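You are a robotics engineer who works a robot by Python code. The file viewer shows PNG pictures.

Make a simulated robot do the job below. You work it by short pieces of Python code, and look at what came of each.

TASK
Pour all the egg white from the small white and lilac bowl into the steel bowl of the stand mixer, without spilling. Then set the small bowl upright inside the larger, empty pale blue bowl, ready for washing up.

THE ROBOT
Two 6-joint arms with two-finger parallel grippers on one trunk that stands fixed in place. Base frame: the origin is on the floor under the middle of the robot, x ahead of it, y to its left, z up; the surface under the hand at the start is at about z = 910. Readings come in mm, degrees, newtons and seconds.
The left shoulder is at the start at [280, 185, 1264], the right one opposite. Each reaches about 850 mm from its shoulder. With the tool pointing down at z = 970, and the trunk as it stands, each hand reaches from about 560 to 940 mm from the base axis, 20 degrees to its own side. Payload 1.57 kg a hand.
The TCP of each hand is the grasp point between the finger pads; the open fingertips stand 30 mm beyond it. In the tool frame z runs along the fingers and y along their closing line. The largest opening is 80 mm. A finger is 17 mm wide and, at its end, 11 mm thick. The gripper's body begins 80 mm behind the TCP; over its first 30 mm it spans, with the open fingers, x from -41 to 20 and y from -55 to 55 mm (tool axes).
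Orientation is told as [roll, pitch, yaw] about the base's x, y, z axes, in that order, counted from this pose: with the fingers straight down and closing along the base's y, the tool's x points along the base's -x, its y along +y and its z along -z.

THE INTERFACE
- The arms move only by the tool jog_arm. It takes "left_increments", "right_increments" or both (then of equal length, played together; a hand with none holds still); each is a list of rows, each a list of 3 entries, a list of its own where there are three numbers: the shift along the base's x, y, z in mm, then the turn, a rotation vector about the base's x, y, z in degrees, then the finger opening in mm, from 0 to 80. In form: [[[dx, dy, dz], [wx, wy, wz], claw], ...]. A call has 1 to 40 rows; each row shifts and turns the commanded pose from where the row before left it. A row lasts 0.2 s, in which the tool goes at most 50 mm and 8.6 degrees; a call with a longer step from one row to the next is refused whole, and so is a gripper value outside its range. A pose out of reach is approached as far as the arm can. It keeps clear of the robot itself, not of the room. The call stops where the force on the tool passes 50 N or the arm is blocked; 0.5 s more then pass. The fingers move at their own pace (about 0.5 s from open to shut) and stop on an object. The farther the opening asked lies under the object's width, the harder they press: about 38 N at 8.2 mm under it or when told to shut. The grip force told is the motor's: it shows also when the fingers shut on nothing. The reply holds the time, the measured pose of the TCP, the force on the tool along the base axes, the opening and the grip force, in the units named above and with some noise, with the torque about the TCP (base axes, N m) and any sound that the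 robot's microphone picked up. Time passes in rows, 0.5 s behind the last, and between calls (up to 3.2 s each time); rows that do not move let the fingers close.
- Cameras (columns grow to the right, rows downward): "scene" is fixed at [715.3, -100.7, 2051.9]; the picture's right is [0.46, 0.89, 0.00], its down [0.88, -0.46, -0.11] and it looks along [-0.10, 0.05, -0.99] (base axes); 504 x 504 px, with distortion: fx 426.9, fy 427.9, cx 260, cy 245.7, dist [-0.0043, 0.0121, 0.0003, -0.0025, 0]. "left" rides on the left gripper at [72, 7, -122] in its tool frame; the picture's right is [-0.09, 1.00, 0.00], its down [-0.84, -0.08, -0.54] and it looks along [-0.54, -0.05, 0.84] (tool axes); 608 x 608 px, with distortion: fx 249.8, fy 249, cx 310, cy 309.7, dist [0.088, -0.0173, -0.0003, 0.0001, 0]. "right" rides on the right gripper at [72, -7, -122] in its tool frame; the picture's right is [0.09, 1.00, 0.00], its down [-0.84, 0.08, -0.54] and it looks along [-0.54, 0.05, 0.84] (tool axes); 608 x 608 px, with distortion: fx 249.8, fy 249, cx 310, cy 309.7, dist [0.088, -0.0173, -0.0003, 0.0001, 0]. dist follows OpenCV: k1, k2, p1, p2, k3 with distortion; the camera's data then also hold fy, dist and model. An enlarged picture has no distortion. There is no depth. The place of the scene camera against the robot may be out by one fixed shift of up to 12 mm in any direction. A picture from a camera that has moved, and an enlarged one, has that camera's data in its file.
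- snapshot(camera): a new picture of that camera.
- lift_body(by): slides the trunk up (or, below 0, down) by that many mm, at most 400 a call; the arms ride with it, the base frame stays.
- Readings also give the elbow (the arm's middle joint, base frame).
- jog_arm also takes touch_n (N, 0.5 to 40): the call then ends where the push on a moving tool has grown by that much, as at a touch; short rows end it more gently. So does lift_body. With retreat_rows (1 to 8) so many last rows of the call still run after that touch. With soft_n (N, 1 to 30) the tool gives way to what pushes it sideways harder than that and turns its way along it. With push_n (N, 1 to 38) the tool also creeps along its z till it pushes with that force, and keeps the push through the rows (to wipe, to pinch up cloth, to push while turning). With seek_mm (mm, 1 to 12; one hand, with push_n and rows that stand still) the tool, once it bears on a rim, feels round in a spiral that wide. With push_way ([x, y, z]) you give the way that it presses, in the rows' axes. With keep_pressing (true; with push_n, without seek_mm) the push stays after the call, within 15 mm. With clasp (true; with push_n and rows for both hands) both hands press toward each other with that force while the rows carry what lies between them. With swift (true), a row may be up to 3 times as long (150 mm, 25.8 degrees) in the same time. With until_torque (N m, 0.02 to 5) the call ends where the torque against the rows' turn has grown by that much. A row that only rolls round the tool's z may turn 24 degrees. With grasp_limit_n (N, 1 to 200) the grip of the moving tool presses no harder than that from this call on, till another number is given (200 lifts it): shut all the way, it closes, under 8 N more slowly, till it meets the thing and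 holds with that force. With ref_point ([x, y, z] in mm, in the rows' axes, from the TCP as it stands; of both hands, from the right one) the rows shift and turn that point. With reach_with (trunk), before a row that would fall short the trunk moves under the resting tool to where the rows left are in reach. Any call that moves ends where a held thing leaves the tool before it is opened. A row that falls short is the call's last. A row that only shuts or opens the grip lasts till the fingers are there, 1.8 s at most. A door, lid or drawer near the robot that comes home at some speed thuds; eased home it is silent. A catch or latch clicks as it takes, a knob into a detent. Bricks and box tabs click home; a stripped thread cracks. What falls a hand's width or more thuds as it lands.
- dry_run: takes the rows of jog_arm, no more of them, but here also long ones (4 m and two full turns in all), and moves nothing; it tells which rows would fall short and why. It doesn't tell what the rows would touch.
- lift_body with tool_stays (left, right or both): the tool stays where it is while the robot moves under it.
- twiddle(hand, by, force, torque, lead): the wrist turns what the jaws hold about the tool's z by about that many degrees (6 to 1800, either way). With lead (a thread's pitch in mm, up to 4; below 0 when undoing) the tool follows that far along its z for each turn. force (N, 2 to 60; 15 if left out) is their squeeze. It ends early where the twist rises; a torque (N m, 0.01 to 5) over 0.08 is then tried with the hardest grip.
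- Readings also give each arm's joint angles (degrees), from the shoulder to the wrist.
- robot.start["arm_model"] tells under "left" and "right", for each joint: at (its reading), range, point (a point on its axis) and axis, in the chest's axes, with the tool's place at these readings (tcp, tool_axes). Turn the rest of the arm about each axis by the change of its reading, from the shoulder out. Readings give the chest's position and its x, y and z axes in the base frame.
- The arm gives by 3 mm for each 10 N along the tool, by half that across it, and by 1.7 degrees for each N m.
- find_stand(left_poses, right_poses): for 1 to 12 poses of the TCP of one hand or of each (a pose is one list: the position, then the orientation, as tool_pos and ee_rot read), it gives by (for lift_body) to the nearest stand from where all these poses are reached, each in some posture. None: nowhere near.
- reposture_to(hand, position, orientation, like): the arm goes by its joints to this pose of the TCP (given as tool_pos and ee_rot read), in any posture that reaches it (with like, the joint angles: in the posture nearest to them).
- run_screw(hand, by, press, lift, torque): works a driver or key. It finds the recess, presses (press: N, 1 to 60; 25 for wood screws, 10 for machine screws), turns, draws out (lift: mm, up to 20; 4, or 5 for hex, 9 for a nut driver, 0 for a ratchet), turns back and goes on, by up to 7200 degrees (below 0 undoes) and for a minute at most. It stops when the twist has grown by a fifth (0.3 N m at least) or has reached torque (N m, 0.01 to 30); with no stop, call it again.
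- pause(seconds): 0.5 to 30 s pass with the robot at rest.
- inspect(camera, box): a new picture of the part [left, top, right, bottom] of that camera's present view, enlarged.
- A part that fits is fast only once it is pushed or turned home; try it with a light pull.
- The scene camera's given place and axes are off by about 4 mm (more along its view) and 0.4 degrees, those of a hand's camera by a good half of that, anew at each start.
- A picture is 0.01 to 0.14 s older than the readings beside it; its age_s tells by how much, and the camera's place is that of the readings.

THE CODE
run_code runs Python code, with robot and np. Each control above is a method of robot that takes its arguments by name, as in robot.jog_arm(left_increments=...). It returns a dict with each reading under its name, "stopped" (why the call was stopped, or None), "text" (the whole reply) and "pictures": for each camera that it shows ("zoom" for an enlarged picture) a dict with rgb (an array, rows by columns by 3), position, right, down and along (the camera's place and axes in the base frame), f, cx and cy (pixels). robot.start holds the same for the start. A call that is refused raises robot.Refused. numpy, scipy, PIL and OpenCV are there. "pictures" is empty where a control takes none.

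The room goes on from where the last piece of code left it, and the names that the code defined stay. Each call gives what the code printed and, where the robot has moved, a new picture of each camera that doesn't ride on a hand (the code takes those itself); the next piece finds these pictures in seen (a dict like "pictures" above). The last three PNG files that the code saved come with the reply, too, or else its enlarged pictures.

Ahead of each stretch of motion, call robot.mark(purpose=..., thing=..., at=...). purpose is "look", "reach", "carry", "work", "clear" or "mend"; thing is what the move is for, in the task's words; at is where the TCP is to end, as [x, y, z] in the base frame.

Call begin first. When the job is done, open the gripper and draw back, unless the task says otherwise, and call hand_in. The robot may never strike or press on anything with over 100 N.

Request:
begin()

```text
The code runs in /workdir/runs/start0.
t: 0.0
left_tool_pos: [569.4, 216.4, 1420.4]
left_ee_rot: [0.0, 0.0, 0.1]
left_contact_force: [0.0, -0.5, -0.1]
left_ft_torque: [-0.02, 0.03, -0.01]
left_width: 80.0
left_finger_force: 0.1
left_joint angles: [6.3, -5.8, 0.0, 92.6, 0.0, 93.2, -6.3]
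left_elbow: [281.1, 186.0, 1595.4]
right_tool_pos: [549.6, -262.1, 1405.6]
right_ee_rot: [0.1, -0.1, 0.0]
right_contact_force: [1.2, 0.4, 0.2]
right_ft_torque: [0.01, -0.03, 0.02]
right_width: 80.0
right_finger_force: 0.1
right_joint angles: [15.8, -8.0, 0.0, 97.9, 0.0, 90.1, -15.8]
right_elbow: [272.1, -178.4, 1594.3]
trunk travel left (down, up): [-859.0, 131.0]
chest position: [280.7, -0.4, 1263.6]
chest axes: [[1.0, 0.0, -0.0001], [0.0, 1.0, 0.0], [0.0001, 0.0, 1.0]]
at 0 s; pictures: scene
```

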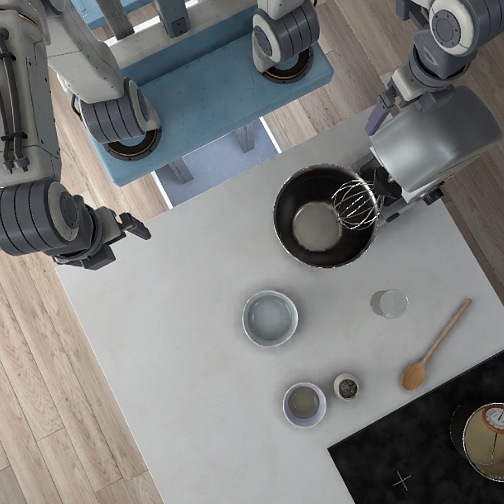

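```python
from PIL import Image
import json
print(robot.start.keys())
print(robot.start['arm_model'])
def sv(p,n): Image.fromarray(p['rgb']).save(n)
def meta(p): return {k:v for k,v in p.items() if k!='rgb'}
S=robot.snapshot(camera='scene')['pictures']['scene']; print(meta(S))
L0=robot.snapshot(camera='left')['pictures']['left']; print(meta(L0))
R0=robot.snapshot(camera='right')['pictures']['right']; print(meta(R0))
Z=robot.inspect(camera='scene',box=[230,275,400,445])['pictures']['zoom']; print(meta(Z), Z['rgb'].shape)
sv(L0,'L0.png');sv(R0,'R0.png');sv(Z,'Z.png')
```

```text
dict_keys(['stopped', 'text', 't', 'left_tool_pos', 'left_ee_rot', 'left_contact_force', 'left_ft_torque', 'left_width', 'left_finger_force', 'left_joint angles', 'left_elbow', 'right_tool_pos', 'right_ee_rot', 'right_contact_force', 'right_ft_torque', 'right_width', 'right_finger_force', 'right_joint angles', 'right_elbow', 'trunk travel left (down, up)', 'chest position', 'chest axes', 'pictures', 'arm_model'])
{'left': {'at': [6.28, -5.82, 0.0, 92.58, -0.01, 93.22, -6.28], 'range': [[-112.0, 112.0], [-18.0, 155.0], [0.0, 0.0], [2.0, 147.0], [-164.0, 164.0], [-115.0, 115.0], [-172.0, 172.0]], 'point': [[-0.1, 185.0, -99.9], [-0.1, 185.0, 0.1], [-10.0, 183.9, 98.2], [1.9, 185.2, 330.6], [92.4, 195.2, 371.3], [289.1, 216.8, 382.5], [289.1, 216.9, 312.5]], 'axis': [[-0.0001, 0.0, 1.0], [-0.1095, 0.994, 0.0], [0.0, 0.0, 0.0], [-0.1095, 0.994, 0.0], [-0.9924, -0.1093, -0.0565], [-0.1095, 0.994, 0.0001], [-0.0003, -0.0001, 1.0]], 'slides': [False, False, False, False, False, False, False], 'tcp': [289.1, 216.9, 157.5], 'tool_axes': [[-1.0, -0.0001, -0.0003], [-0.0001, 1.0, 0.0001], [0.0003, 0.0001, -1.0]]}, 'right': {'at': [15.82, -8.04, 0.0, 97.95, -0.01, 90.09, -15.82], 'range': [[-112.0, 112.0], [-18.0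, 155.0], [0.0, 0.0], [2.0, 147.0], [-164.0, 164.0], [-115.0, 115.0], [-172.0, 172.0]], 'point': [[-0.1, -185.0, -99.9], [-0.1, -185.0, 0.1], [-13.4, -181.2, 97.7], [-10.5, -182.0, 330.5], [79.1, -207.4, 366.1], [269.8, -261.5, 366.4], [269.8, -261.5, 296.4]], 'axis': [[0.0001, 0.0, -1.0], [0.2726, 0.9621, 0.0], [0.0, 0.0, 0.0], [0.2726, 0.9621, 0.0], [0.9621, -0.2726, 0.0017], [0.2726, 0.9621, -0.0001], [0.0001, -0.0001, -1.0]], 'slides': [False, False, False, False, False, False, False], 'tcp': [269.8, -261.5, 141.4], 'tool_axes': [[-1.0, 0.0, -0.0001], [0.0, 1.0, -0.0001], [0.0001, -0.0001, -1.0]]}}
{'position': array([ 715.3, -100.7, 2051.9]), 'right': array([0.4615, 0.8872, 0.    ]), 'down': array([ 0.8813, -0.4584, -0.1146]), 'along': array([-0.1016,  0.0529, -0.9934]), 'f': 426.9, 'cx': 260.0, 'cy': 245.7, 'fy': 427.9, 'dist': array([-0.0043,  0.0121,  0.0003, -0.0025,  0.    ]), 'model': 'radial', 'age_s': 0.053}
{'position': array([ 496.8,  224.7, 1543.8]), 'right': array([9.120e-02, 9.959e-01, 9.000e-04]), 'down': array([ 0.8376, -0.0773,  0.5407]), 'along': array([ 0.5385, -0.0486, -0.8412]), 'f': 249.8, 'cx': 310.0, 'cy': 309.7, 'fy': 249.0, 'dist': array([ 0.088 , -0.0173, -0.0003,  0.0001,  0.    ]), 'model': 'radial', 'age_s': 0.037}
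{'position': array([ 477.7, -267.5, 1526.2]), 'right': array([-0.0909,  0.9959, -0.    ]), 'down': array([0.8371, 0.0765, 0.5417]), 'along': array([ 0.5395,  0.0492, -0.8406]), 'f': 249.8, 'cx': 310.0, 'cy': 309.7, 'fy': 249.0, 'dist': array([ 0.088 , -0.0173, -0.0003,  0.0001,  0.    ]), 'model': 'radial', 'age_s': 0.028}
{'position': array([ 715.3, -100.7, 2051.9]), 'right': array([0.4615, 0.8872, 0.    ]), 'down': array([ 0.8813, -0.4584, -0.1146]), 'along': array([-0.1016,  0.0529, -0.9934]), 'f': 1262.1, 'cx': 88.4, 'cy': -85.5, 'age_s': 0.053} (504, 504, 3)
at 0 s; pictures: L0.png, R0.png, Z.png
```

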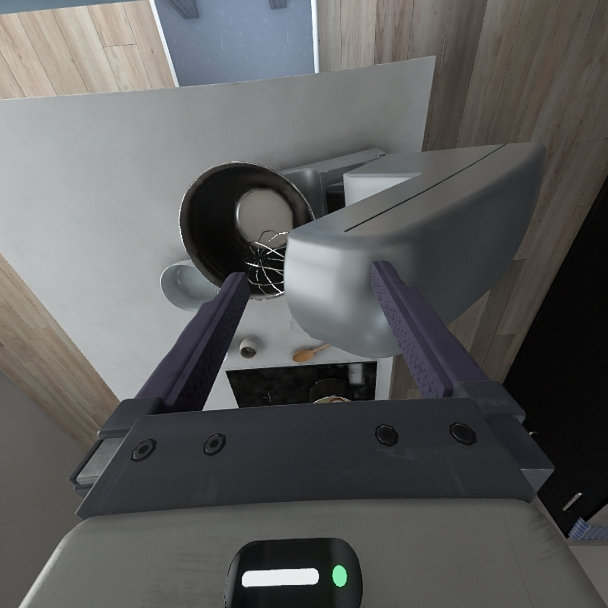

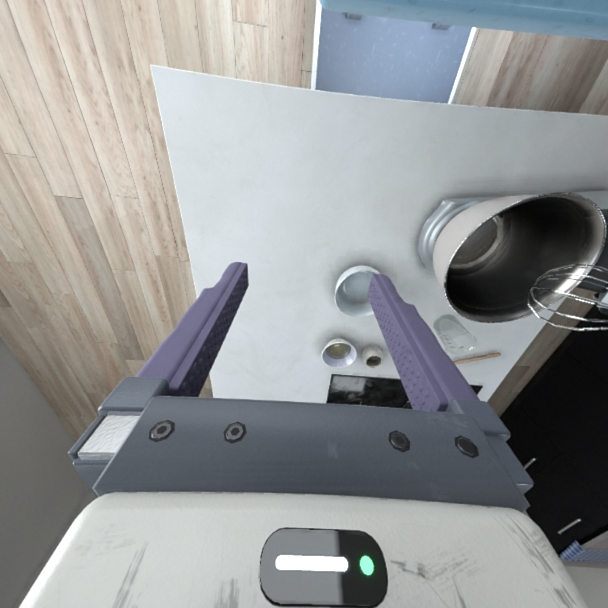

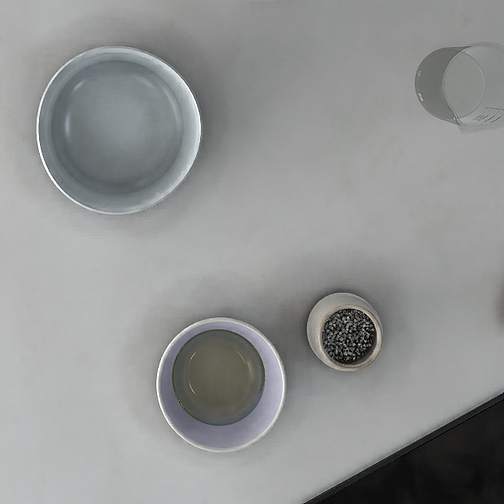

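```python
Zs=robot.inspect(camera='scene',box=[270,365,354,449])['pictures']['zoom']
Zr=robot.inspect(camera='right',box=[305,305,405,405])['pictures']['zoom']
Zm=robot.inspect(camera='scene',box=[260,130,430,300])['pictures']['zoom']
print(meta(Zr))
sv(Zs,'Zs.png');sv(Zr,'Zr.png');sv(Zm,'Zm.png')
```

```text
{'position': array([ 477.7, -267.5, 1526.2]), 'right': array([-0.0909,  0.9959, -0.    ]), 'down': array([0.8371, 0.0765, 0.5417]), 'along': array([ 0.5395,  0.0492, -0.8406]), 'f': 1531.4, 'cx': 31.3, 'cy': 28.6, 'age_s': 0.028}
at 0 s; pictures: Zs.png, Zr.png, Zm.png
```

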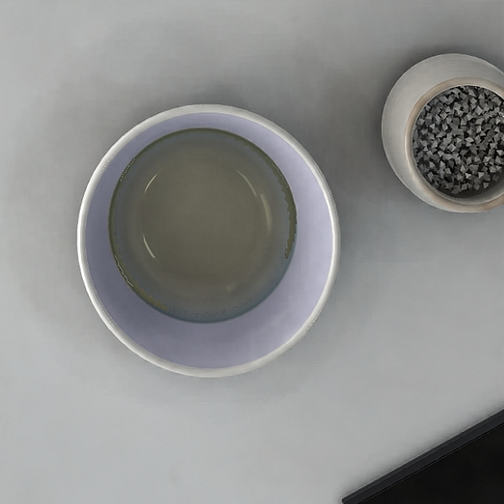

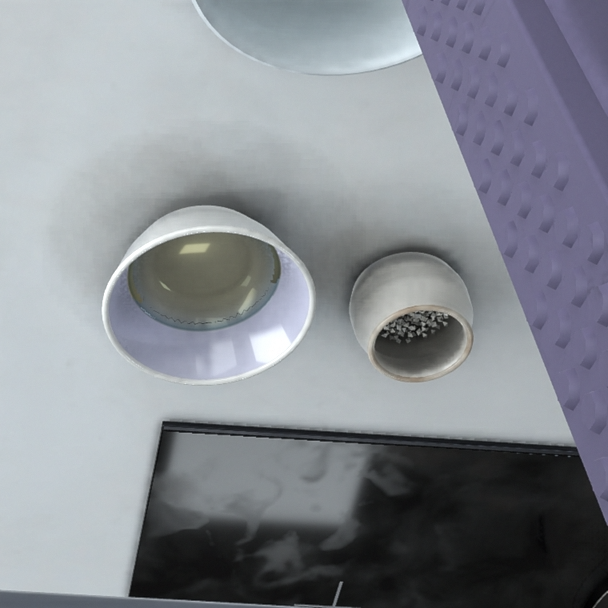

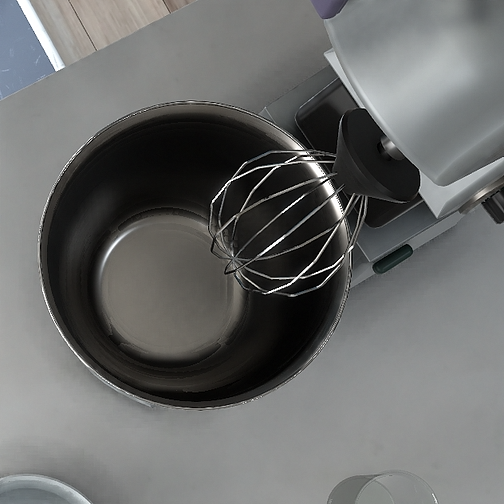

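```python
Zrm=robot.inspect(camera='right',box=[408,165,608,365])['pictures']['zoom']
Zlm=robot.inspect(camera='left',box=[150,140,350,340])['pictures']['zoom']
Zrb=robot.inspect(camera='right',box=[310,240,410,340])['pictures']['zoom']
sv(Zrm,'Zrm.png');sv(Zlm,'Zlm.png');sv(Zrb,'Zrb.png')
```

```text
at 0 s; pictures: Zrm.png, Zlm.png, Zrb.png
```

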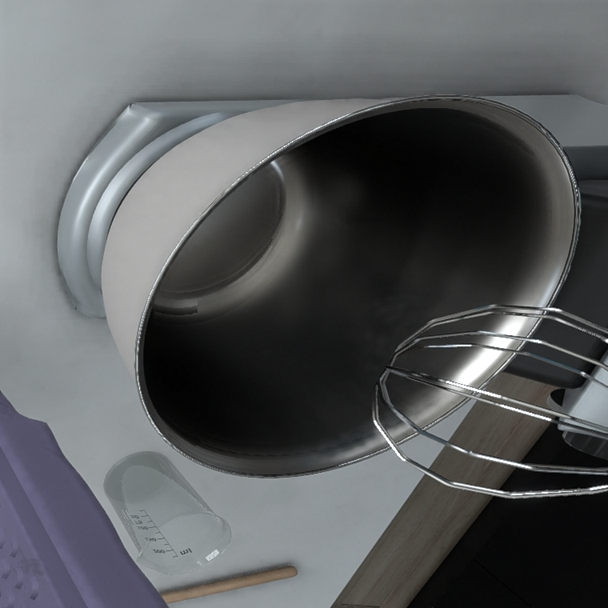

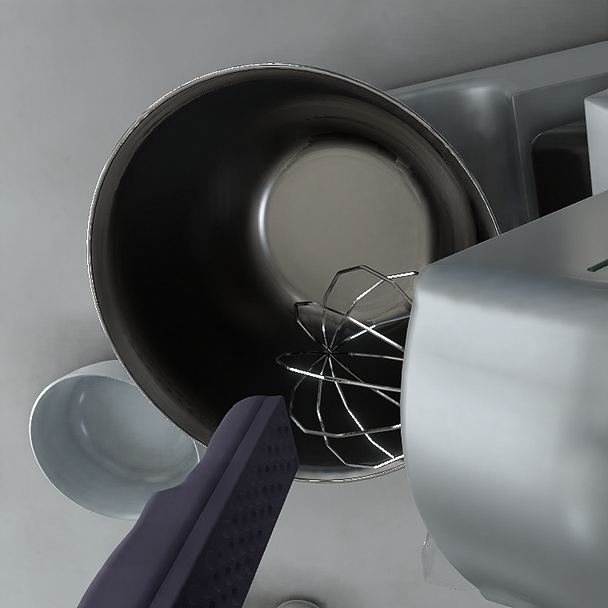

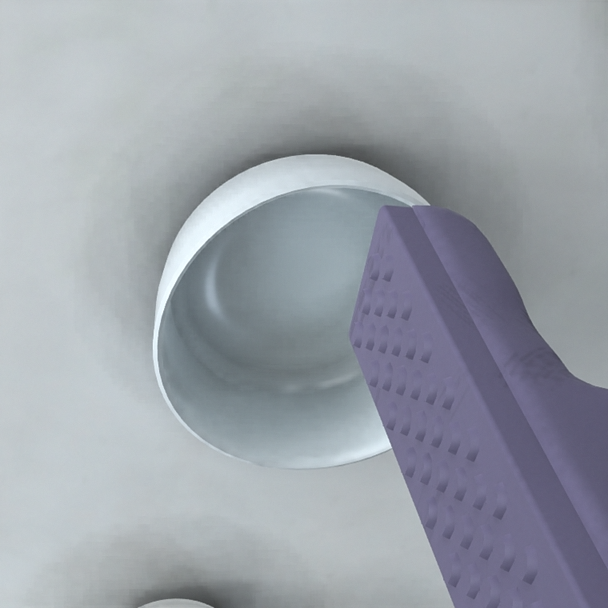

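```python
import cv2
from scipy.optimize import least_squares
from scipy.spatial.transform import Rotation as Rot
def ray(p,uv):
    uv=np.atleast_2d(np.array(uv,float))
    K=np.array([[p['f'],0,p['cx']],[0,p.get('fy',p['f']),p['cy']],[0,0,1]])
    n=cv2.undistortPoints(uv.reshape(-1,1,2),K,np.array(p.get('dist',np.zeros(5)),float)).reshape(-1,2)
    d=n[:,:1]*p['right']+n[:,1:]*p['down']+p['along']
    return d/np.linalg.norm(d,axis=1,keepdims=True)
def onz(p,uv,z):
    d=ray(p,uv); o=np.array(p['position']); return o+d*((z-o[2])/d[:,2:])
def proj(p,P):
    P=np.atleast_2d(P)-p['position']
    c=np.stack([P@p['right'],P@p['down'],P@p['along']],1)
    K=np.array([[p['f'],0,p['cx']],[0,p.get('fy',p['f']),p['cy']],[0,0,1]])
    return cv2.projectPoints(c.reshape(-1,1,3).astype(float),np.zeros(3),np.zeros(3),K,np.array(p.get('dist',np.zeros(5)),float))[0].reshape(-1,2)
def tri(obs):
    A=np.zeros((3,3));b=np.zeros(3)
    for p,uv in obs:
        d=ray(p,uv)[0];M=np.eye(3)-np.outer(d,d);A+=M;b+=M@p['position']
    X=np.linalg.solve(A,b)
    return X,[np.round(proj(p,X)[0]-uv,1) for p,uv in obs]
def fitc(P):
    A=np.c_[2*P[:,0],2*P[:,1],np.ones(len(P))];s=np.linalg.lstsq(A,(P[:,:2]**2).sum(1),rcond=None)[0]
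    r=np.sqrt(s[2]+s[0]**2+s[1]**2); return np.round([s[0],s[1],r,np.std(np.hypot(P[:,0]-s[0],P[:,1]-s[1]))],1)
def table(obs,zs):
    for z in zs: print(z,[list(fitc(onz(p,uv,z))) for p,uv in obs])
np.set_printoptions(suppress=True,precision=2,legacy='1.25')
small=[(Zs,[(77,240),(205,104),(341,245),(210,377),(115,143),(303,336)]),(Zr,[(102,312),(315,298),(205,385),(210,225),(135,365),(280,360)])]
table(small,[950,960,970,980,990])
blue=[(Z,[(37,128),(118,46),(201,130),(120,214)]),(Zrb,[(153,350),(300,468),(330,185),(200,440),(200,248)]),(Zlm,[(28,425),(100,376),(70,497),(130,520)])]
table(blue,[950,960,970,980,990])
mix=[(Zm,[(38,250),(195,101),(353,255),(195,409),(80,360)]),(Zrm,[(135,365),(450,95),(581,200),(260,477),(230,190),(540,320)]),(Zlm,[(87,250),(270,63),(498,230),(330,483),(130,378)])]
table(mix,[1080,1100,1110,1120,1130,1140])
print('whisk tip',tri([(Zm,(232,264)),(Zrm,(388,368)),(Zlm,(328,352))]))
print('table corner R',tri([(S,(56,268)),(R0,(151,65))]))
print('hob corner',tri([(Zs,(341,500)),(Zr,(162,421))]),tri([(S,(327,449)),(R0,(332,374)),(L0,(225,371))]))
pep=[(Z,[(321,337),(352,305),(383,338),(352,370)]),(Zr,[(368,348),(420,305),(474,338),(420,382)])]
table(pep,[950,960,970,980,990])
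```

```text
950 [[1008.0, -126.4, 54.9, 0.1], [1007.1, -129.0, 54.1, 0.4]]
960 [[1005.3, -126.2, 54.4, 0.1], [997.9, -131.4, 53.2, 0.4]]
970 [[1002.7, -126.0, 53.9, 0.1], [988.7, -133.8, 52.3, 0.4]]
980 [[1000.0, -125.7, 53.4, 0.1], [979.5, -136.2, 51.3, 0.4]]
990 [[997.3, -125.5, 52.9, 0.1], [970.3, -138.7, 50.4, 0.4]]
950 [[780.2, -104.7, 71.1, 0.4], [790.7, -102.5, 70.2, 1.2], [785.1, -120.9, 70.1, 0.8]]
960 [[779.6, -104.6, 70.4, 0.4], [785.3, -105.4, 69.0, 1.2], [780.3, -115.1, 68.9, 0.8]]
970 [[779.0, -104.6, 69.8, 0.4], [779.8, -108.3, 67.7, 1.1], [775.4, -109.2, 67.7, 0.8]]
980 [[778.4, -104.6, 69.1, 0.4], [774.4, -111.1, 66.5, 1.1], [770.5, -103.4, 66.5, 0.8]]
990 [[777.8, -104.5, 68.5, 0.4], [769.0, -114.0, 65.3, 1.1], [765.7, -97.6, 65.3, 0.8]]
1080 [[623.8, 119.1, 122.9, 0.6], [638.7, 130.5, 124.1, 1.0], [634.2, 102.8, 125.4, 0.3]]
1100 [[625.7, 114.6, 120.4, 0.6], [631.4, 112.7, 118.6, 0.9], [628.3, 108.0, 120.0, 0.3]]
1110 [[626.6, 112.3, 119.1, 0.6], [627.8, 103.7, 115.8, 0.9], [625.3, 110.6, 117.3, 0.2]]
1120 [[627.6, 110.1, 117.9, 0.6], [624.2, 94.8, 113.0, 0.9], [622.4, 113.3, 114.6, 0.2]]
1130 [[628.5, 107.8, 116.6, 0.6], [620.6, 85.9, 110.2, 0.9], [619.4, 115.9, 111.9, 0.2]]
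1140 [[629.5, 105.6, 115.3, 0.6], [617.0, 77.0, 107.4, 0.8], [616.5, 118.5, 109.2, 0.2]]
whisk tip (array([ 648.32,  125.76, 1132.72]), [array([-2.1,  0.9]), array([ 2.4, -1.8]), array([2.2, 2.6])])
table corner R (array([ 398.6 , -552.53,  902.37]), [array([0.3, 0. ]), array([-0.6, -0.3])])
hob corner (array([1143.55, -129.2 ,  899.52]), [array([-1.4,  2.1]), array([ 1.7, -0.5])]) (array([1136.92, -131.  ,  908.09]), [array([-1.7, -1. ]), array([-0.3,  0.3]), array([1.3, 0.6])])
950 [[1025.1, -10.4, 26.4, 0.2], [1022.2, -15.9, 27.3, 0.2]]
960 [[1022.3, -11.2, 26.2, 0.2], [1012.7, -20.3, 26.8, 0.2]]
970 [[1019.5, -12.0, 26.0, 0.2], [1003.3, -24.6, 26.4, 0.2]]
980 [[1016.7, -12.8, 25.7, 0.2], [993.8, -29.0, 25.9, 0.2]]
990 [[1013.9, -13.6, 25.5, 0.2], [984.4, -33.4, 25.4, 0.2]]
at 0 s; pictures: none, as the robot has not moved
```

```python
liq=[(Zs,[(108,222),(200,127),(297,225),(205,323)]),(Zr,[(127,280),(281,265),(200,331),(150,317),(260,308)])]
table(liq,[925,930,935,940,945])
def circ(c,r,n=72):
    a=np.linspace(0,2*np.pi,n);return np.c_[c[0]+r*np.cos(a),c[1]+r*np.sin(a),np.full(n,c[2])]
def draw(p,curves,name,scale=1,crop=None):
    im=p['rgb'].copy()
    o=np.zeros(2)
    if crop: im=im[crop[1]:crop[3],crop[0]:crop[2]].copy();o=np.array(crop[:2])
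    im=cv2.resize(im,None,fx=scale,fy=scale,interpolation=cv2.INTER_CUBIC)
    cols=[(255,0,0),(0,200,0),(0,0,255),(255,160,0),(255,0,255),(0,200,200)]
    for i,c in enumerate(curves):
        for q in (proj(p,c)-o+.5)*scale-.5:
            if abs(q).max()<5000: cv2.circle(im,(int(round(q[0])),int(round(q[1]))),1,cols[i%6],-1)
    Image.fromarray(im).save(name)
cs=(1000.5,-130.7)
draw(Zr,[circ((*cs,957),53.5),circ((*cs,935),41),circ((*cs,920),33),circ((*cs,910),22)],'a.png',3,(70,170,350,410))
Zw=robot.inspect(camera='right',box=[488,230,608,350])['pictures']['zoom'];sv(Zw,'Zw.png')
Zh=robot.inspect(camera='scene',box=[320,60,504,244])['pictures']['zoom'];sv(Zh,'Zh.png')
```

```text
925 [[1008.0, -126.5, 40.3, 0.0], [1006.9, -129.2, 40.0, 0.4]]
930 [[1006.7, -126.4, 40.1, 0.0], [1002.5, -130.4, 39.7, 0.4]]
935 [[1005.4, -126.3, 40.0, 0.0], [998.1, -131.5, 39.4, 0.4]]
940 [[1004.1, -126.1, 39.8, 0.0], [993.7, -132.7, 39.0, 0.4]]
945 [[1002.8, -126.0, 39.6, 0.0], [989.3, -133.8, 38.7, 0.4]]
at 0 s; pictures: a.png, Zw.png, Zh.png
```

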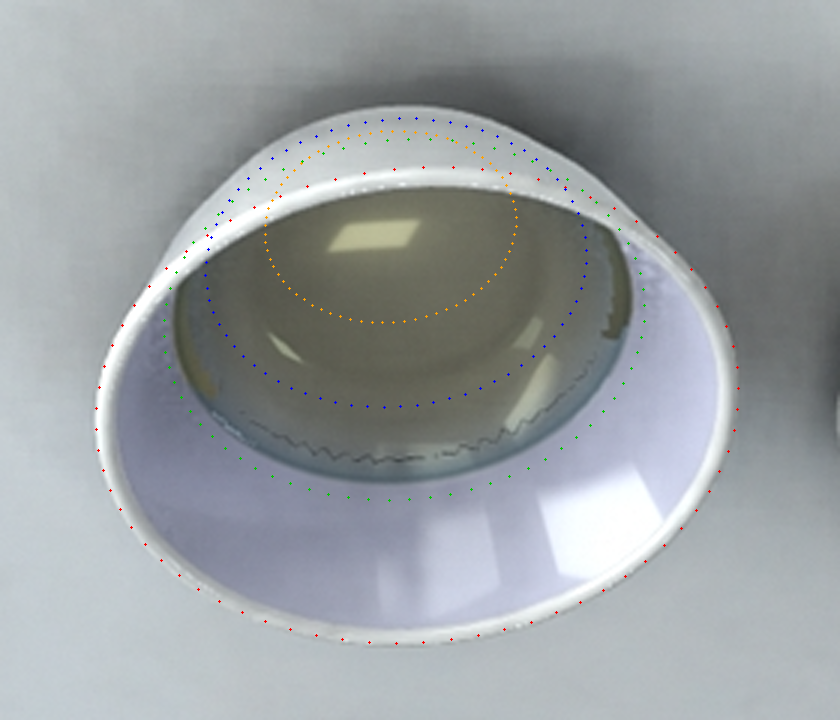

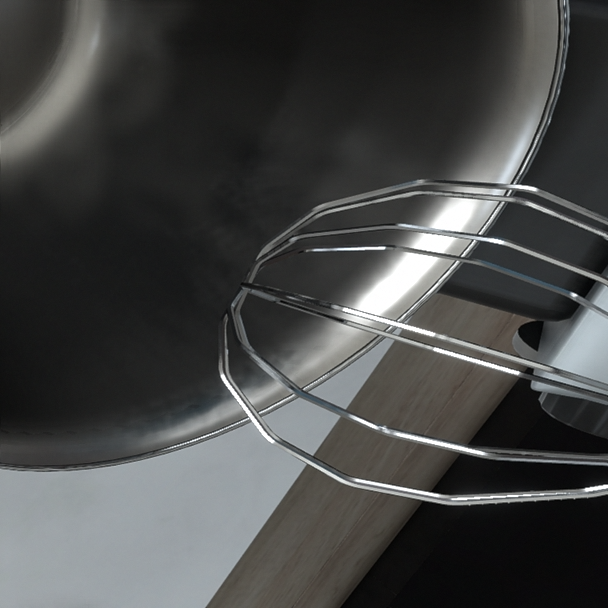

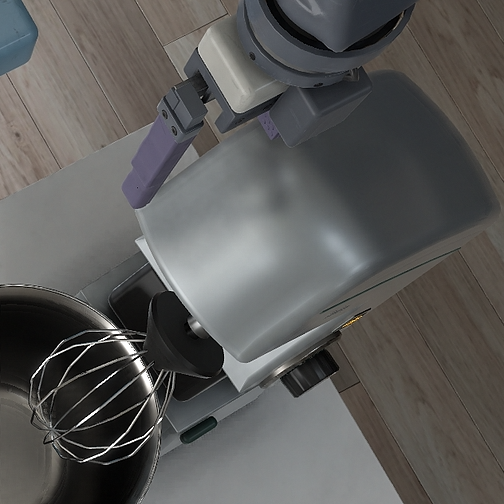

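```python
RT0=np.diag([-1.,1,-1])
def Rtool(rpy): return Rot.from_euler('xyz',rpy,degrees=True).as_matrix()@RT0
def rpy_of(R): return Rot.from_matrix(R@RT0).as_euler('xyz',degrees=True)
st=robot.start
p0=np.array(st['right_tool_pos']);Rr0=Rtool(st['right_ee_rot'])
def onplane(p,uv,P0,n):
    d=ray(p,uv);o=np.array(p['position']);return o+d*(((P0-o)@n)/(d@n))[:,None]
pts=onplane(Zrb,[(383,206),(548,607),(430,206),(470,222),(500,265),(530,335),(570,375),(607,388)],p0+Rr0[:,0]*8.5,Rr0[:,0])
print((pts-p0)@Rr0)
pts=onplane(R0,[(402,302),(415,306),(440,342),(470,385),(440,410)],p0+Rr0[:,0]*8.5,Rr0[:,0])
print((pts-p0)@Rr0)
AM=st['arm_model']['right'];chest=np.array(st['chest position'])
def fk(q,allp=False):
    R=np.eye(3);t=np.zeros(3);ps=[]
    for i in range(7):
        a=np.array(AM['axis'][i]);pt=np.array(AM['point'][i]);ps.append(R@pt+t+chest)
        if i==2: continue
        Ri=Rot.from_rotvec(a/np.linalg.norm(a)*np.radians(q[i]-AM['at'][i])).as_matrix()
        t=R@(pt-Ri@pt)+t;R=R@Ri
    if allp: return ps
    return R@np.array(AM['tcp'])+t+chest,R@np.array(AM['tool_axes']).T
idx=[0,1,3,4,5,6];rng=np.array(AM['range'])[idx]
def ik(p,R,q0):
    def f(x):
        q=np.zeros(7);q[idx]=x;pp,RR=fk(q)
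        return np.r_[pp-p,200*Rot.from_matrix(RR@R.T).as_rotvec()]
    s=least_squares(f,np.clip(np.array(q0)[idx],rng[:,0]+.01,rng[:,1]-.01),bounds=(rng[:,0],rng[:,1]))
    q=np.zeros(7);q[idx]=s.x;return q,np.linalg.norm(s.fun)
for z in (1180,1200,1220,1240): print(z,onz(Zh,[(197,330),(150,355)],z).ravel())
print(onz(Zm,[(208,225),(240,168),(290,296),(335,268),(270,225)],1160))
for z in (1280,1310,1340): print(z,onz(Zh,[(135,205),(165,290),(245,362)],z).ravel(),onz(L0,[(288,232),(284,280),(300,325)],z).ravel())
Zf=robot.inspect(camera='right',box=[350,260,510,420])['pictures']['zoom'];sv(Zf,'Zf.png')
Zg=robot.inspect(camera='scene',box=[40,175,160,295])['pictures']['zoom'];sv(Zg,'Zg.png')
Zb=robot.inspect(camera='scene',box=[228,277,312,361])['pictures']['zoom'];sv(Zb,'Zb.png')
```

```text
[[  8.5   40.32  25.95]
 [  8.5   37.87 -39.83]
 [  8.5   45.59  27.01]
 [  8.5   49.04  23.74]
 [  8.5   49.49  13.96]
 [  8.5   48.31  -0.27]
 [  8.5   49.84  -7.09]
 [  8.5   52.53  -8.85]]
[[  8.5   48.59  -7.54]
 [  8.5   54.24 -10.68]
 [  8.5   54.42 -38.98]
 [  8.5   54.43 -61.14]
 [  8.5   39.53 -72.01]]
1180 [ 632.44  254.87 1180.    632.91  213.23 1180.  ]
1200 [ 634.34  246.71 1200.    634.8   206.03 1200.  ]
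1220 [ 636.24  238.56 1220.    636.69  198.83 1220.  ]
1240 [ 638.14  230.4  1240.    638.58  191.63 1240.  ]
[[ 617.55  119.06 1160.  ]
 [ 591.37  159.68 1160.  ]
 [ 690.    146.38 1160.  ]
 [ 687.13  184.84 1160.  ]
 [ 638.15  158.65 1160.  ]]
1280 [ 545.4   219.69 1280.    607.48  208.5  1280.    676.32  232.   1280.  ] [ 567.83  195.5  1280.    621.86  183.1  1280.    688.21  194.27 1280.  ]
1310 [ 552.    207.24 1310.    611.67  196.48 1310.    677.84  219.07 1310.  ] [ 559.75  198.82 1310.    607.64  187.83 1310.    666.44  197.73 1310.  ]
1340 [ 558.6   194.79 1340.    615.86  184.46 1340.    679.35  206.14 1340.  ] [ 551.68  202.14 1340.    593.42  192.56 1340.    644.68  201.19 1340.  ]
at 0 s; pictures: Zf.png, Zg.png, Zb.png
```

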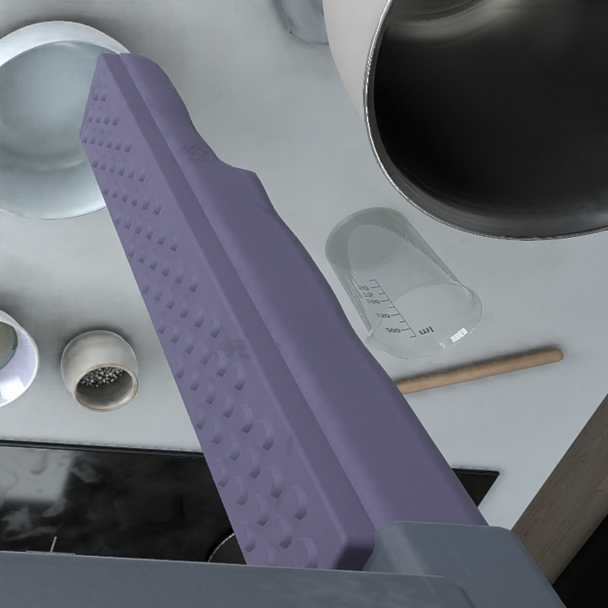

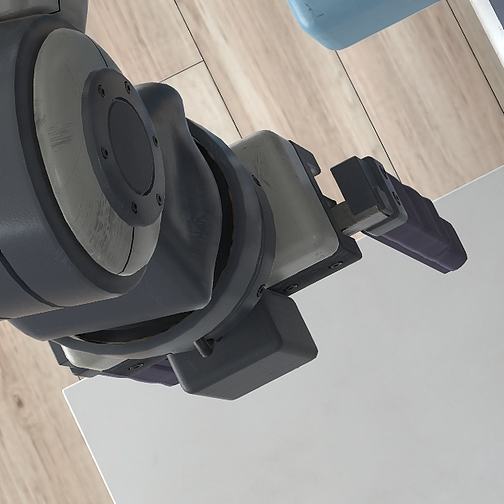

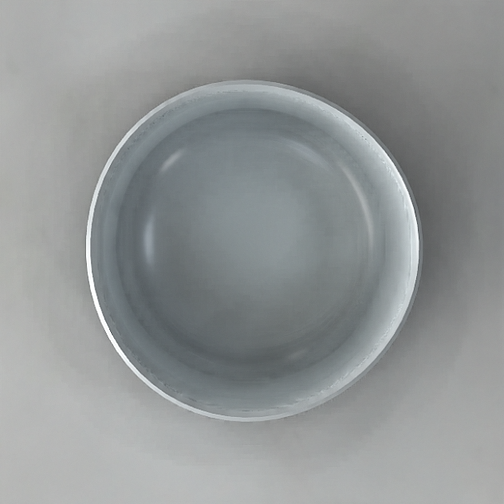

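```python
def Rz(a): return Rot.from_euler('z',a,degrees=True).as_matrix()
def hv(a): return np.array([np.cos(np.radians(a)),np.sin(np.radians(a)),0])
def setgrip(al,ins,rm=51.3):
    global RBT,pBT
    s,c=np.sin(np.radians(al)),np.cos(np.radians(al))
    RBT=np.array([[0,-1,0],[-c,0,s],[-s,0,-c]]).T;pBT=np.array([rm,0,0])-RBT[:,2]*(30-ins)
setgrip(24,21)
RS=53.3
def tool_of(c,RB): return np.array(c)+RB@pBT,RB@RBT
def pour_bowl(lip,u,phi,th):
    RB=Rot.from_rotvec(hv(u+90)*np.radians(th)).as_matrix()@Rz(u-phi)
    return np.array(lip)-RB@(RS*hv(phi)),RB
qs=np.array(st['right_joint angles'])
for psi in (180,200,220,240):
    p,R=tool_of((1000,-130,957),Rz(psi));q,e=ik(p,R,[5,60,0,70,0,30,-60]);print('pick',psi,p,q,round(e,1))
    p,R=tool_of((778,-108,965),Rz(psi));q,e=ik(p,R,q);print('  place',p,q,round(e,1))
for u,phi in ((315,120),(325,120),(325,110),(330,130)):
    q=qs;print(u,phi)
    for th in (0,25,50,75,100,110):
        c,RB=pour_bowl((612,48,np.interp(th,[0,60,110],[1175,1130,1120])),u,phi,th);p,R=tool_of(c,RB);q,e=ik(p,R,q);print('  ',th,c,p,q,round(e,1),fk(q,True)[5])
```

```text
pick 180 [ 945.04 -130.    965.22] [-5.52 73.36  0.   54.99 -4.81 27.84 99.3 ] 0.0
  place [ 723.04 -108.    973.22] [-12.44  47.91   0.   120.83  22.53 -13.21  79.39] 0.0
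pick 200 [ 948.35 -148.8   965.22] [-0.52 74.79  0.   51.71 14.99 31.61 59.24] 0.0
  place [ 726.35 -126.8   973.22] [ -4.34  47.99   0.   120.52 -28.56 -13.28 103.55] 0.0
pick 220 [ 957.9  -165.33  965.22] [ 3.65 83.53  0.   32.22 21.99 48.56 33.96] 0.0
  place [ 735.9  -143.33  973.22] [  2.51  49.55   0.   114.86  98.92  16.15 -49.23] 0.0
pick 240 [ 972.52 -177.6   965.22] [ 6.1  92.47  0.   13.09 24.25 61.57 15.58] 22.4
  place [ 750.52 -155.6   973.22] [  6.66  52.72   0.   104.83  61.8   25.07 -34.1 ] 0.0
315 120
   0 [ 574.31   85.69 1175.  ] [ 521.22   71.46 1183.22] [-56.86   4.83   0.   134.91 -37.06  26.76 163.3 ] 0.0 [ 432.82   47.77 1388.77]
   25 [ 577.84   82.16 1178.78] [ 529.03   63.66 1197.84] [-35.62   2.52   0.   133.98  32.61  28.42  88.32] 0.0 [ 505.09  -24.51 1403.46]
   50 [ 587.77   72.23 1178.33] [ 546.08   46.61 1204.67] [-15.88  11.96   0.   129.55  56.74  53.08  58.65] 0.0 [ 580.57 -100.   1371.83]
   75 [ 602.25   57.75 1178.48] [ 569.18   23.51 1207.16] [ -3.26  28.06   0.   121.24  61.16  77.04  51.63] 0.0 [ 645.14 -164.56 1304.54]
   100 [ 618.54   41.46 1174.49] [ 593.99   -1.3  1200.13] [  2.93  46.31   0.   111.14  63.69  97.89  51.52] 0.0 [ 686.68 -206.11 1209.48]
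   110 [ 624.89   35.11 1170.09] [ 603.34  -10.66 1193.1 ] [  4.    53.76   0.   107.04  65.24 105.6   52.44] 0.0 [ 694.92 -214.35 1165.78]
325 120
   0 [ 568.34   78.57 1175.  ] [ 518.53   55.34 1183.22] [-52.51   1.2    0.   139.43 -31.99  20.76 145.74] 0.0 [ 435.59   16.66 1388.77]
   25 [ 572.43   75.71 1178.78] [ 527.57   49.01 1197.84] [-30.99   2.88   0.   133.55  35.67  34.18  72.34] 0.0 [ 519.3   -41.97 1403.46]
   50 [ 583.94   67.65 1178.33] [ 547.32   35.18 1204.67] [-14.14  15.31   0.   124.43  49.67  60.1   55.  ] 0.0 [ 606.75 -103.21 1371.83]
   75 [ 600.7    55.91 1178.48] [ 574.08   16.45 1207.16] [ -4.25  32.28   0.   112.62  53.4   83.53  52.69] 0.0 [ 681.54 -155.58 1304.54]
   100 [ 619.58   42.69 1174.49] [ 602.82   -3.68 1200.13] [  0.5   50.31   0.   100.38  57.69 104.08  55.86] 0.0 [ 729.67 -189.28 1209.48]
   110 [ 626.93   37.54 1170.09] [ 613.66  -11.27 1193.1 ] [  1.33  57.51   0.    95.82  60.28 111.56  58.06] 0.0 [ 739.22 -195.96 1165.78]
325 110
   0 [ 568.34   78.57 1175.  ] [ 523.32   47.05 1183.22] [-47.01  -0.16   0.   141.03 -17.52  16.32 117.85] 0.0 [ 448.36   -5.46 1388.77]
   25 [ 572.43   75.71 1178.78] [ 531.7    41.18 1194.17] [-26.14   4.11   0.   134.52  43.85  36.52  51.33] 0.0 [ 530.3   -62.84 1393.68]
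   50 [ 583.94   67.65 1178.33] [ 549.57   28.66 1198.01] [-11.04  17.9    0.   125.11  52.73  62.31  39.92] 0.0 [ 612.75 -120.58 1354.1 ]
   75 [ 600.7    55.91 1178.48] [ 573.6    11.84 1198.77] [ -2.51  35.06   0.   113.5   55.25  84.98  39.71] 0.0 [ 680.26 -167.85 1282.18]
   100 [ 619.58   42.69 1174.49] [ 599.27   -6.13 1191.57] [  1.36  52.66   0.   101.96  59.22 104.98  43.85] 0.0 [ 720.19 -195.81 1186.69]
   110 [ 626.93   37.54 1170.09] [ 608.91  -12.88 1184.94] [  1.91  59.6    0.    97.78  61.72 112.3   46.26] 0.0 [ 726.55 -200.26 1144.03]
330 130
   0 [ 565.84   74.65 1175.  ] [ 514.19   55.85 1183.22] [-54.89   1.51   0.   139.06 -35.79  23.44 155.99] 0.0 [ 428.19   24.54 1388.77]
   25 [ 570.17   72.15 1178.78] [ 524.4    49.96 1201.16] [-33.57   2.87   0.   131.36  27.44  36.21  86.63] 0.0 [ 518.4   -27.55 1412.3 ]
   50 [ 582.33   65.13 1178.33] [ 547.07   36.87 1210.68] [-16.88  15.3    0.   120.31  42.84  62.12  68.32] 0.0 [ 615.62  -83.68 1387.85]
   75 [ 600.05   54.9  1178.48] [ 577.96   19.04 1214.74] [ -7.04  32.52   0.   106.56  47.82  86.2   65.8 ] 0.0 [ 701.66 -133.35 1324.74]
   100 [ 620.02   43.37 1174.49] [ 611.29   -0.21 1207.85] [ -2.16  51.03   0.    92.35  53.47 107.41  69.51] 0.0 [ 760.37 -167.25 1230.08]
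   110 [ 627.79   38.89 1170.09] [ 623.89   -7.48 1200.47] [ -1.22  58.43   0.    87.04  56.75 115.    72.19] 0.1 [ 773.44 -174.87 1185.49]
at 0 s; pictures: none, as the robot has not moved
```

```python
from scipy.spatial.transform import Slerp
last=st
def cur(): return np.array(last['right_tool_pos']),Rtool(last['right_ee_rot'])
def rows_of(poses,start=None):
    p,R=start or cur();rows=[]
    for pp,RR,w in poses:
        rows.append([[float(x) for x in pp-p],[float(x) for x in Rot.from_matrix(RR@R.T).as_rotvec(degrees=True)],float(w)]);p,R=pp,RR
    return rows
def ease(t): return t*t*(3-2*t)
def bez(P,s):
    P=[np.array(x,float) for x in P]
    while len(P)>1: P=[a*(1-s)+b*s for a,b in zip(P,P[1:])]
    return P[0]
def path(ctrl,R0_,R1_,w0,w1,n):
    sl=Slerp([0,1],Rot.from_matrix([R0_,R1_]))
    return [(bez(ctrl,s),sl(s).as_matrix(),w0+(w1-w0)*min(1,s*1.5)) for s in ease(np.arange(1,n+1)/n)]
def check(poses,every=2,start=None,q=None):
    r=rows_of(poses,start);print('n',len(r),'max step',max(np.linalg.norm(x[0]) for x in r),max(np.linalg.norm(x[1]) for x in r))
    q=np.array(last['right_joint angles']) if q is None else q
    for i,(p,R,w) in enumerate(poses):
        q,e=ik(p,R,q)
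        if i%every==0 or i==len(poses)-1: print(i,p.round(0),q.round(0),round(e,1))
    return q
def go(poses,start=None,**k):
    global last
    last=robot.jog_arm(right_increments=rows_of(poses,start),**k);print(last['text']);return last
PSI=205
pg,Rg=tool_of((1000.5,-130.7,957),Rz(PSI))
pre=pg-Rg[:,2]*65
p,R=cur()
P=path([p,p+(170,40,-60),pre-Rg[:,2]*130,pre],R,Rg,80,30,22)
check(P,3)
print(robot.dry_run(right_increments=rows_of(P))['text'])
robot.mark(purpose='reach',thing='small white and lilac bowl',at=[float(x) for x in pg])
go(P)
R1=robot.snapshot(camera='right')['pictures']['right'];sv(R1,'R1.png')
```

```text
n 22 max step 41.18712291202092 4.676644416048242
0 [ 553. -261. 1405.] [ 16.  -8.   0.  98.   0.  90. -15.] 0.0
3 [ 594. -252. 1387.] [13. -2.  0. 95.  2. 86. -8.] 0.0
6 [ 668. -234. 1341.] [10.  9.  0. 92.  5. 76.  4.] 0.0
9 [ 756. -214. 1266.] [ 7. 23.  0. 87.  9. 64. 17.] 0.0
12 [ 835. -194. 1177.] [ 5. 39.  0. 79. 14. 51. 28.] 0.0
15 [ 890. -179. 1097.] [ 3. 52.  0. 71. 17. 41. 38.] 0.0
18 [ 919. -169. 1043.] [ 2. 61.  0. 65. 19. 35. 45.] 0.0
21 [ 927. -165. 1025.] [ 2. 64.  0. 64. 20. 33. 48.] 0.0
every row is in reach
t: 5.0
left_tool_pos: [569.6, 216.4, 1420.3]
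left_ee_rot: [0.0, 0.0, 0.1]
left_contact_force: [0.2, -0.5, 0.1]
left_ft_torque: [-0.02, -0.01, -0.01]
left_width: 80.0
left_finger_force: 0.0
left_joint angles: [6.3, -5.8, 0.0, 92.6, 0.0, 93.2, -6.3]
left_elbow: [281.1, 186.0, 1595.4]
right_tool_pos: [926.4, -165.2, 1023.3]
right_ee_rot: [23.8, 0.0, -64.7]
right_contact_force: [0.7, 0.0, -0.2]
right_ft_torque: [-0.01, 0.02, 0.01]
right_width: 29.1
right_finger_force: 0.1
right_joint angles: [1.9, 63.8, 0.0, 63.3, 19.8, 32.8, 48.0]
right_elbow: [589.5, -195.8, 1375.6]
right joints allow a turn about the tool's z of: [120.0, -220.0]
trunk travel left (down, up): [-859.0, 131.0]
chest position: [280.7, -0.4, 1263.6]
chest axes: [[1.0, 0.0, -0.0001], [0.0, 1.0, 0.0], [0.0001, 0.0, 1.0]]
at 5 s; pictures: scene, R1.png
```

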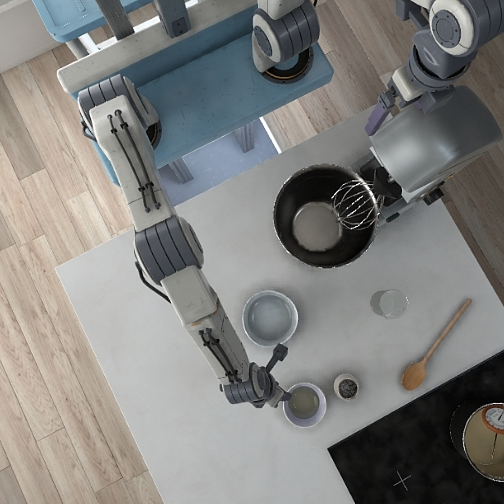

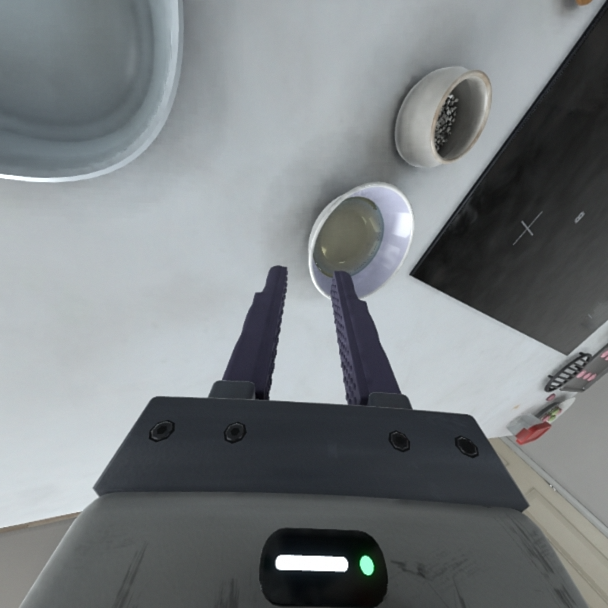

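```python
Z1=robot.inspect(camera='right',box=[285,168,435,318])['pictures']['zoom'];sv(Z1,'Z1.png')
draw(Z1,[circ((*cs,957),53.5),circ((*cs,932),39.5)],'a.png',2)
```

```text
at 5 s; pictures: Z1.png, a.png
```

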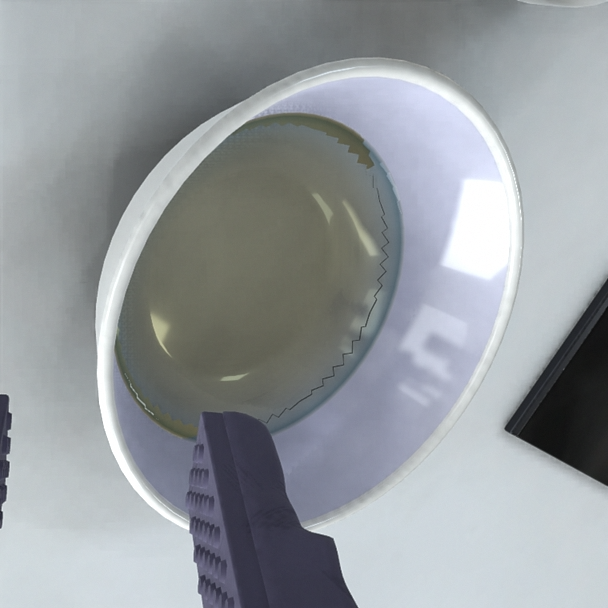

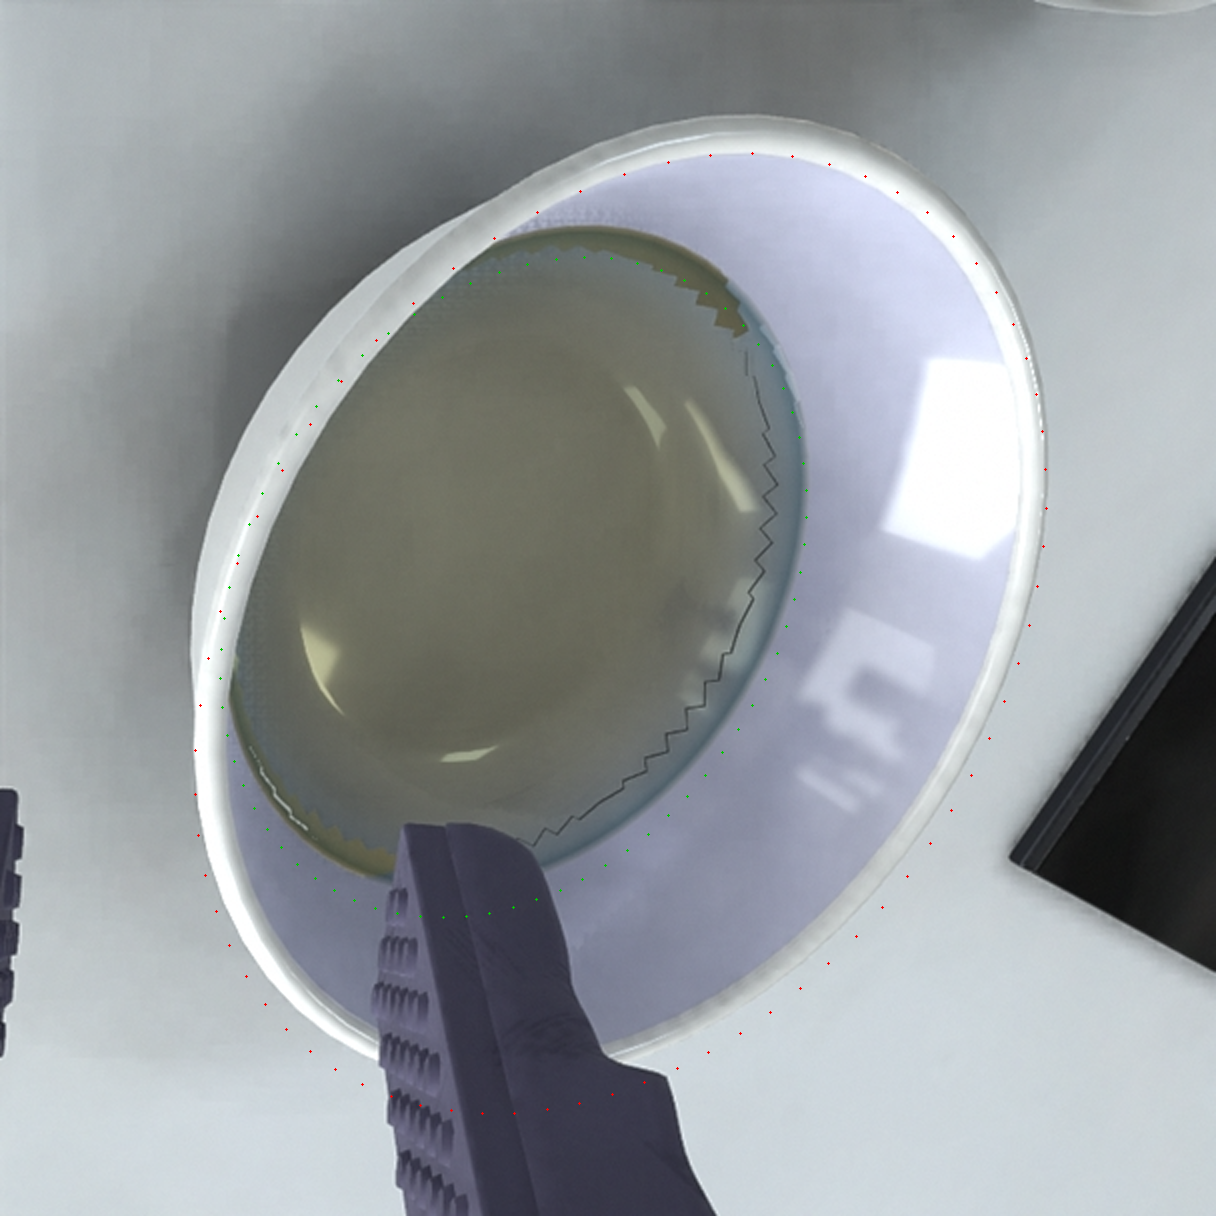

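```python
rim1=np.array([(745,114),(1047,450),(195,760),(560,165),(930,180),(1000,690),(850,910),(700,1025),(320,1030),(225,905),(375,310),(245,515)])/2
liq1=np.array([(580,226),(806,480),(740,720),(600,842),(330,858),(232,690),(725,280)])/2
table([(Z1,rim1)],[950,955,960,965]);table([(Z1,liq1)],[925,930,935])
blue1=[(183,10),(180,70),(165,125),(130,160),(90,177),(50,182),(10,180)]
def adj(p,e):
    A=np.array([p['right'],p['down'],p['along']]).T;A2=A@Rot.from_rotvec(np.radians(e[3:])).as_matrix()
    q=dict(p);q['position']=p['position']+A@e[:3];q['right'],q['down'],q['along']=A2.T;return q
C={'small':[('s',)+small[0],('r',)+small[1],('r',Z1,rim1)],'liq':[('s',)+liq[0],('r',)+liq[1],('r',Z1,liq1)],
 'blue':[('s',Zb,[(85,250),(250,80),(423,252),(255,422)]),('r',Zrb,[(153,350),(300,468),(330,184),(200,440)]),('l',)+blue[2],('r',R1,blue1)],'mix':[('s',)+mix[0],('r',)+mix[1],('l',)+mix[2]]}
PT={'hob':[('s',Zs,(341,500)),('r',Zr,(162,421)),('r',Z1,(505,429)),('l',L0,(225,371))],'wh':[('s',Zm,(232,264)),('r',Zw,(243,286)),('l',Zlm,(328,352))],'tc':[('s',Zg,(62,389)),('r',R0,(151,65))]}
def res(x):
    E={'s':x[0:6],'r':x[6:12],'l':x[12:18]};r=[x[0:3]/8,x[3:6]/.4,x[6:9]/2,x[9:12]/.3,x[12:15]/2,x[15:18]/.3];k=18
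    for n,ob in C.items():
        c=x[k:k+4];k+=4
        for cam,p,uv in ob:
            Q=onz(adj(p,E[cam]),uv,c[2]);d=np.linalg.norm(c[:3]-p['position'])
            r.append((np.hypot(*(Q[:,:2]-c[:2]).T)-c[3])/(0.4+d/1000))
    for n,ob in PT.items():
        c=x[k:k+3];k+=3
        for cam,p,uv in ob:
            a=adj(p,E[cam]);v=c-a['position'];r.append(np.cross(ray(a,uv)[0],v)/(0.5+np.linalg.norm(v)/500))
    return np.concatenate(r)
x0=np.r_[np.zeros(18),1000,-130,957,53,1000,-130,932,39,778,-108,970,68,627,110,1105,118,1137,-131,912,648,126,1133,398,-552,910]
s=least_squares(res,x0);X=s.x;print(s.cost,X[:18].reshape(3,6),X[18:34].reshape(4,4),X[34:].reshape(3,3),sep='\n')
p,R=cur()
for e in (np.zeros(6),X[6:12]):
    print((onplane(adj(Z1,e),[(201,412),(8,395)],p+R[:,0]*8.5,R[:,0])-p)@R)
```

```text
950 [[1004.4, -128.0, 55.0, 0.3]]
955 [[1000.0, -127.8, 53.5, 0.3]]
960 [[995.6, -127.6, 52.0, 0.3]]
965 [[991.2, -127.4, 50.4, 0.3]]
925 [[1004.9, -128.1, 40.4, 0.6]]
930 [[1001.0, -127.9, 39.5, 0.6]]
935 [[997.1, -127.7, 38.5, 0.6]]
16.992674254022255
[[ 0.9   0.68 13.06  0.04 -0.02  0.13]
 [ 0.99 -1.42 -1.42 -0.09  0.29  0.12]
 [ 0.09  0.36  0.67 -0.06  0.15 -0.17]]
[[1001.48 -125.47  955.81   53.88]
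 [1001.52 -125.54  931.88   39.49]
 [ 776.81 -104.72  972.65   68.48]
 [ 627.37  111.   1108.39  117.5 ]]
[[1130.94 -127.5   912.27]
 [ 647.49  126.3  1135.68]
 [ 397.73 -547.63  902.3 ]]
[[  8.5   14.97  31.96]
 [  8.5  -16.12  32.14]]
[[  8.5   17.35  35.7 ]
 [  8.5  -14.61  35.99]]
at 5 s; pictures: none, as the robot has not moved
```

```python
CS=np.array([1000.5,-127,955.5]);RS=53.6
setgrip(24,20.5,51.8)
pg,Rg=tool_of(CS,Rz(PSI))
robot.mark(purpose='reach',thing='small white and lilac bowl',at=[float(x) for x in pg])
p,R=cur()
def brief():
    print({k:last[k] for k in last if k.startswith('right_') or k in('t','stopped')}); 
    for l in last['text'].split('\n'):
        if not l.startswith(('left_','right_','t:','chest','trunk')): print('  ',l)
def go(poses,start=None,**k):
    global last
    last=robot.jog_arm(right_increments=rows_of(poses,start),**k);brief();return last
def snap(n,box=None):
    q=robot.inspect(camera='right',box=box)['pictures']['zoom'] if box else robot.snapshot(camera='right')['pictures']['right']
    sv(q,n);return q
P=path([p,pg-Rg[:,2]*30,pg],R,Rg,30,18,7)
go(P)
Z2=snap('Z2.png',[260,160,500,400])
```

```text
{'stopped': None, 't': 6.9, 'right_tool_pos': [950.0, -151.0, 963.8], 'right_ee_rot': [23.9, 0.0, -65.1], 'right_contact_force': [-0.8, -0.3, -0.2], 'right_ft_torque': [-0.03, -0.01, 0.03], 'right_width': 18.9, 'right_finger_force': 0.1, 'right_joint angles': [0.3, 76.5, 0.0, 48.1, 17.4, 34.9, 52.3], 'right_elbow': [608.1, -187.0, 1307.4]}
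   right joints allow a turn about the tool's z of: [120.0, -220.0]
at 7 s; pictures: scene, Z2.png
```

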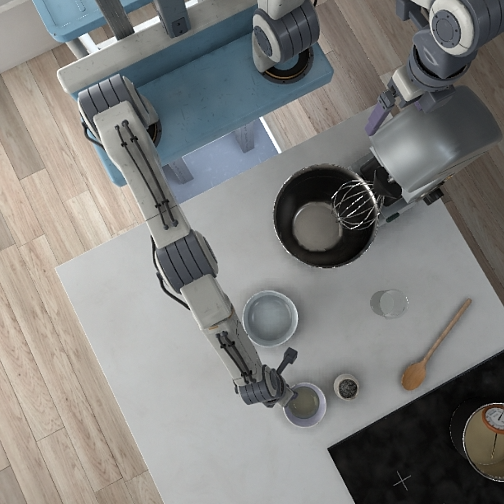

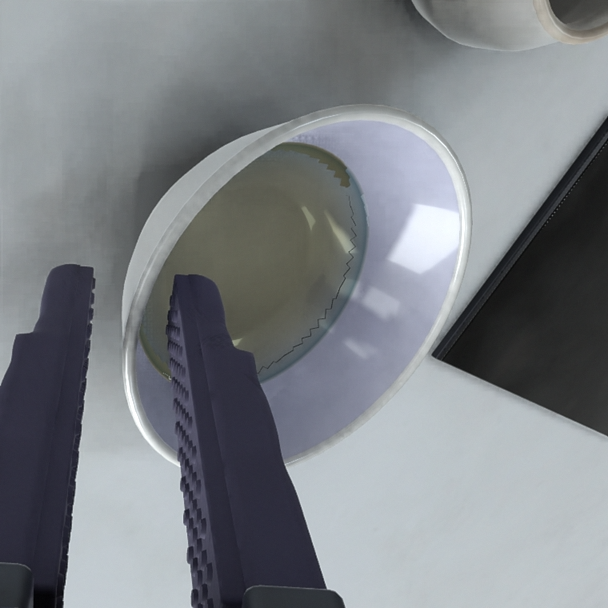

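```python
last=robot.jog_arm(right_increments=[[[0,0,0],[0,0,0],0]],grasp_limit_n=30);brief()
Z3=snap('Z3.png',[260,160,500,400])
```

```text
{'stopped': None, 't': 7.9, 'right_tool_pos': [950.3, -150.9, 964.1], 'right_ee_rot': [24.3, 0.2, -65.2], 'right_contact_force': [0.0, 0.5, -0.3], 'right_mean force': [0.32, 0.38, 0.25], 'right_ft_torque': [-0.05, 0.08, 0.04], 'right_width': 3.7, 'right_finger_force': 31.8, 'right_joint angles': [0.5, 76.4, 0.0, 48.4, 18.4, 34.6, 51.3], 'right_elbow': [613.1, -187.7, 1305.6]}
   right joints allow a turn about the tool's z of: [120.0, -220.0]
at 8 s; pictures: scene, Z3.png
```

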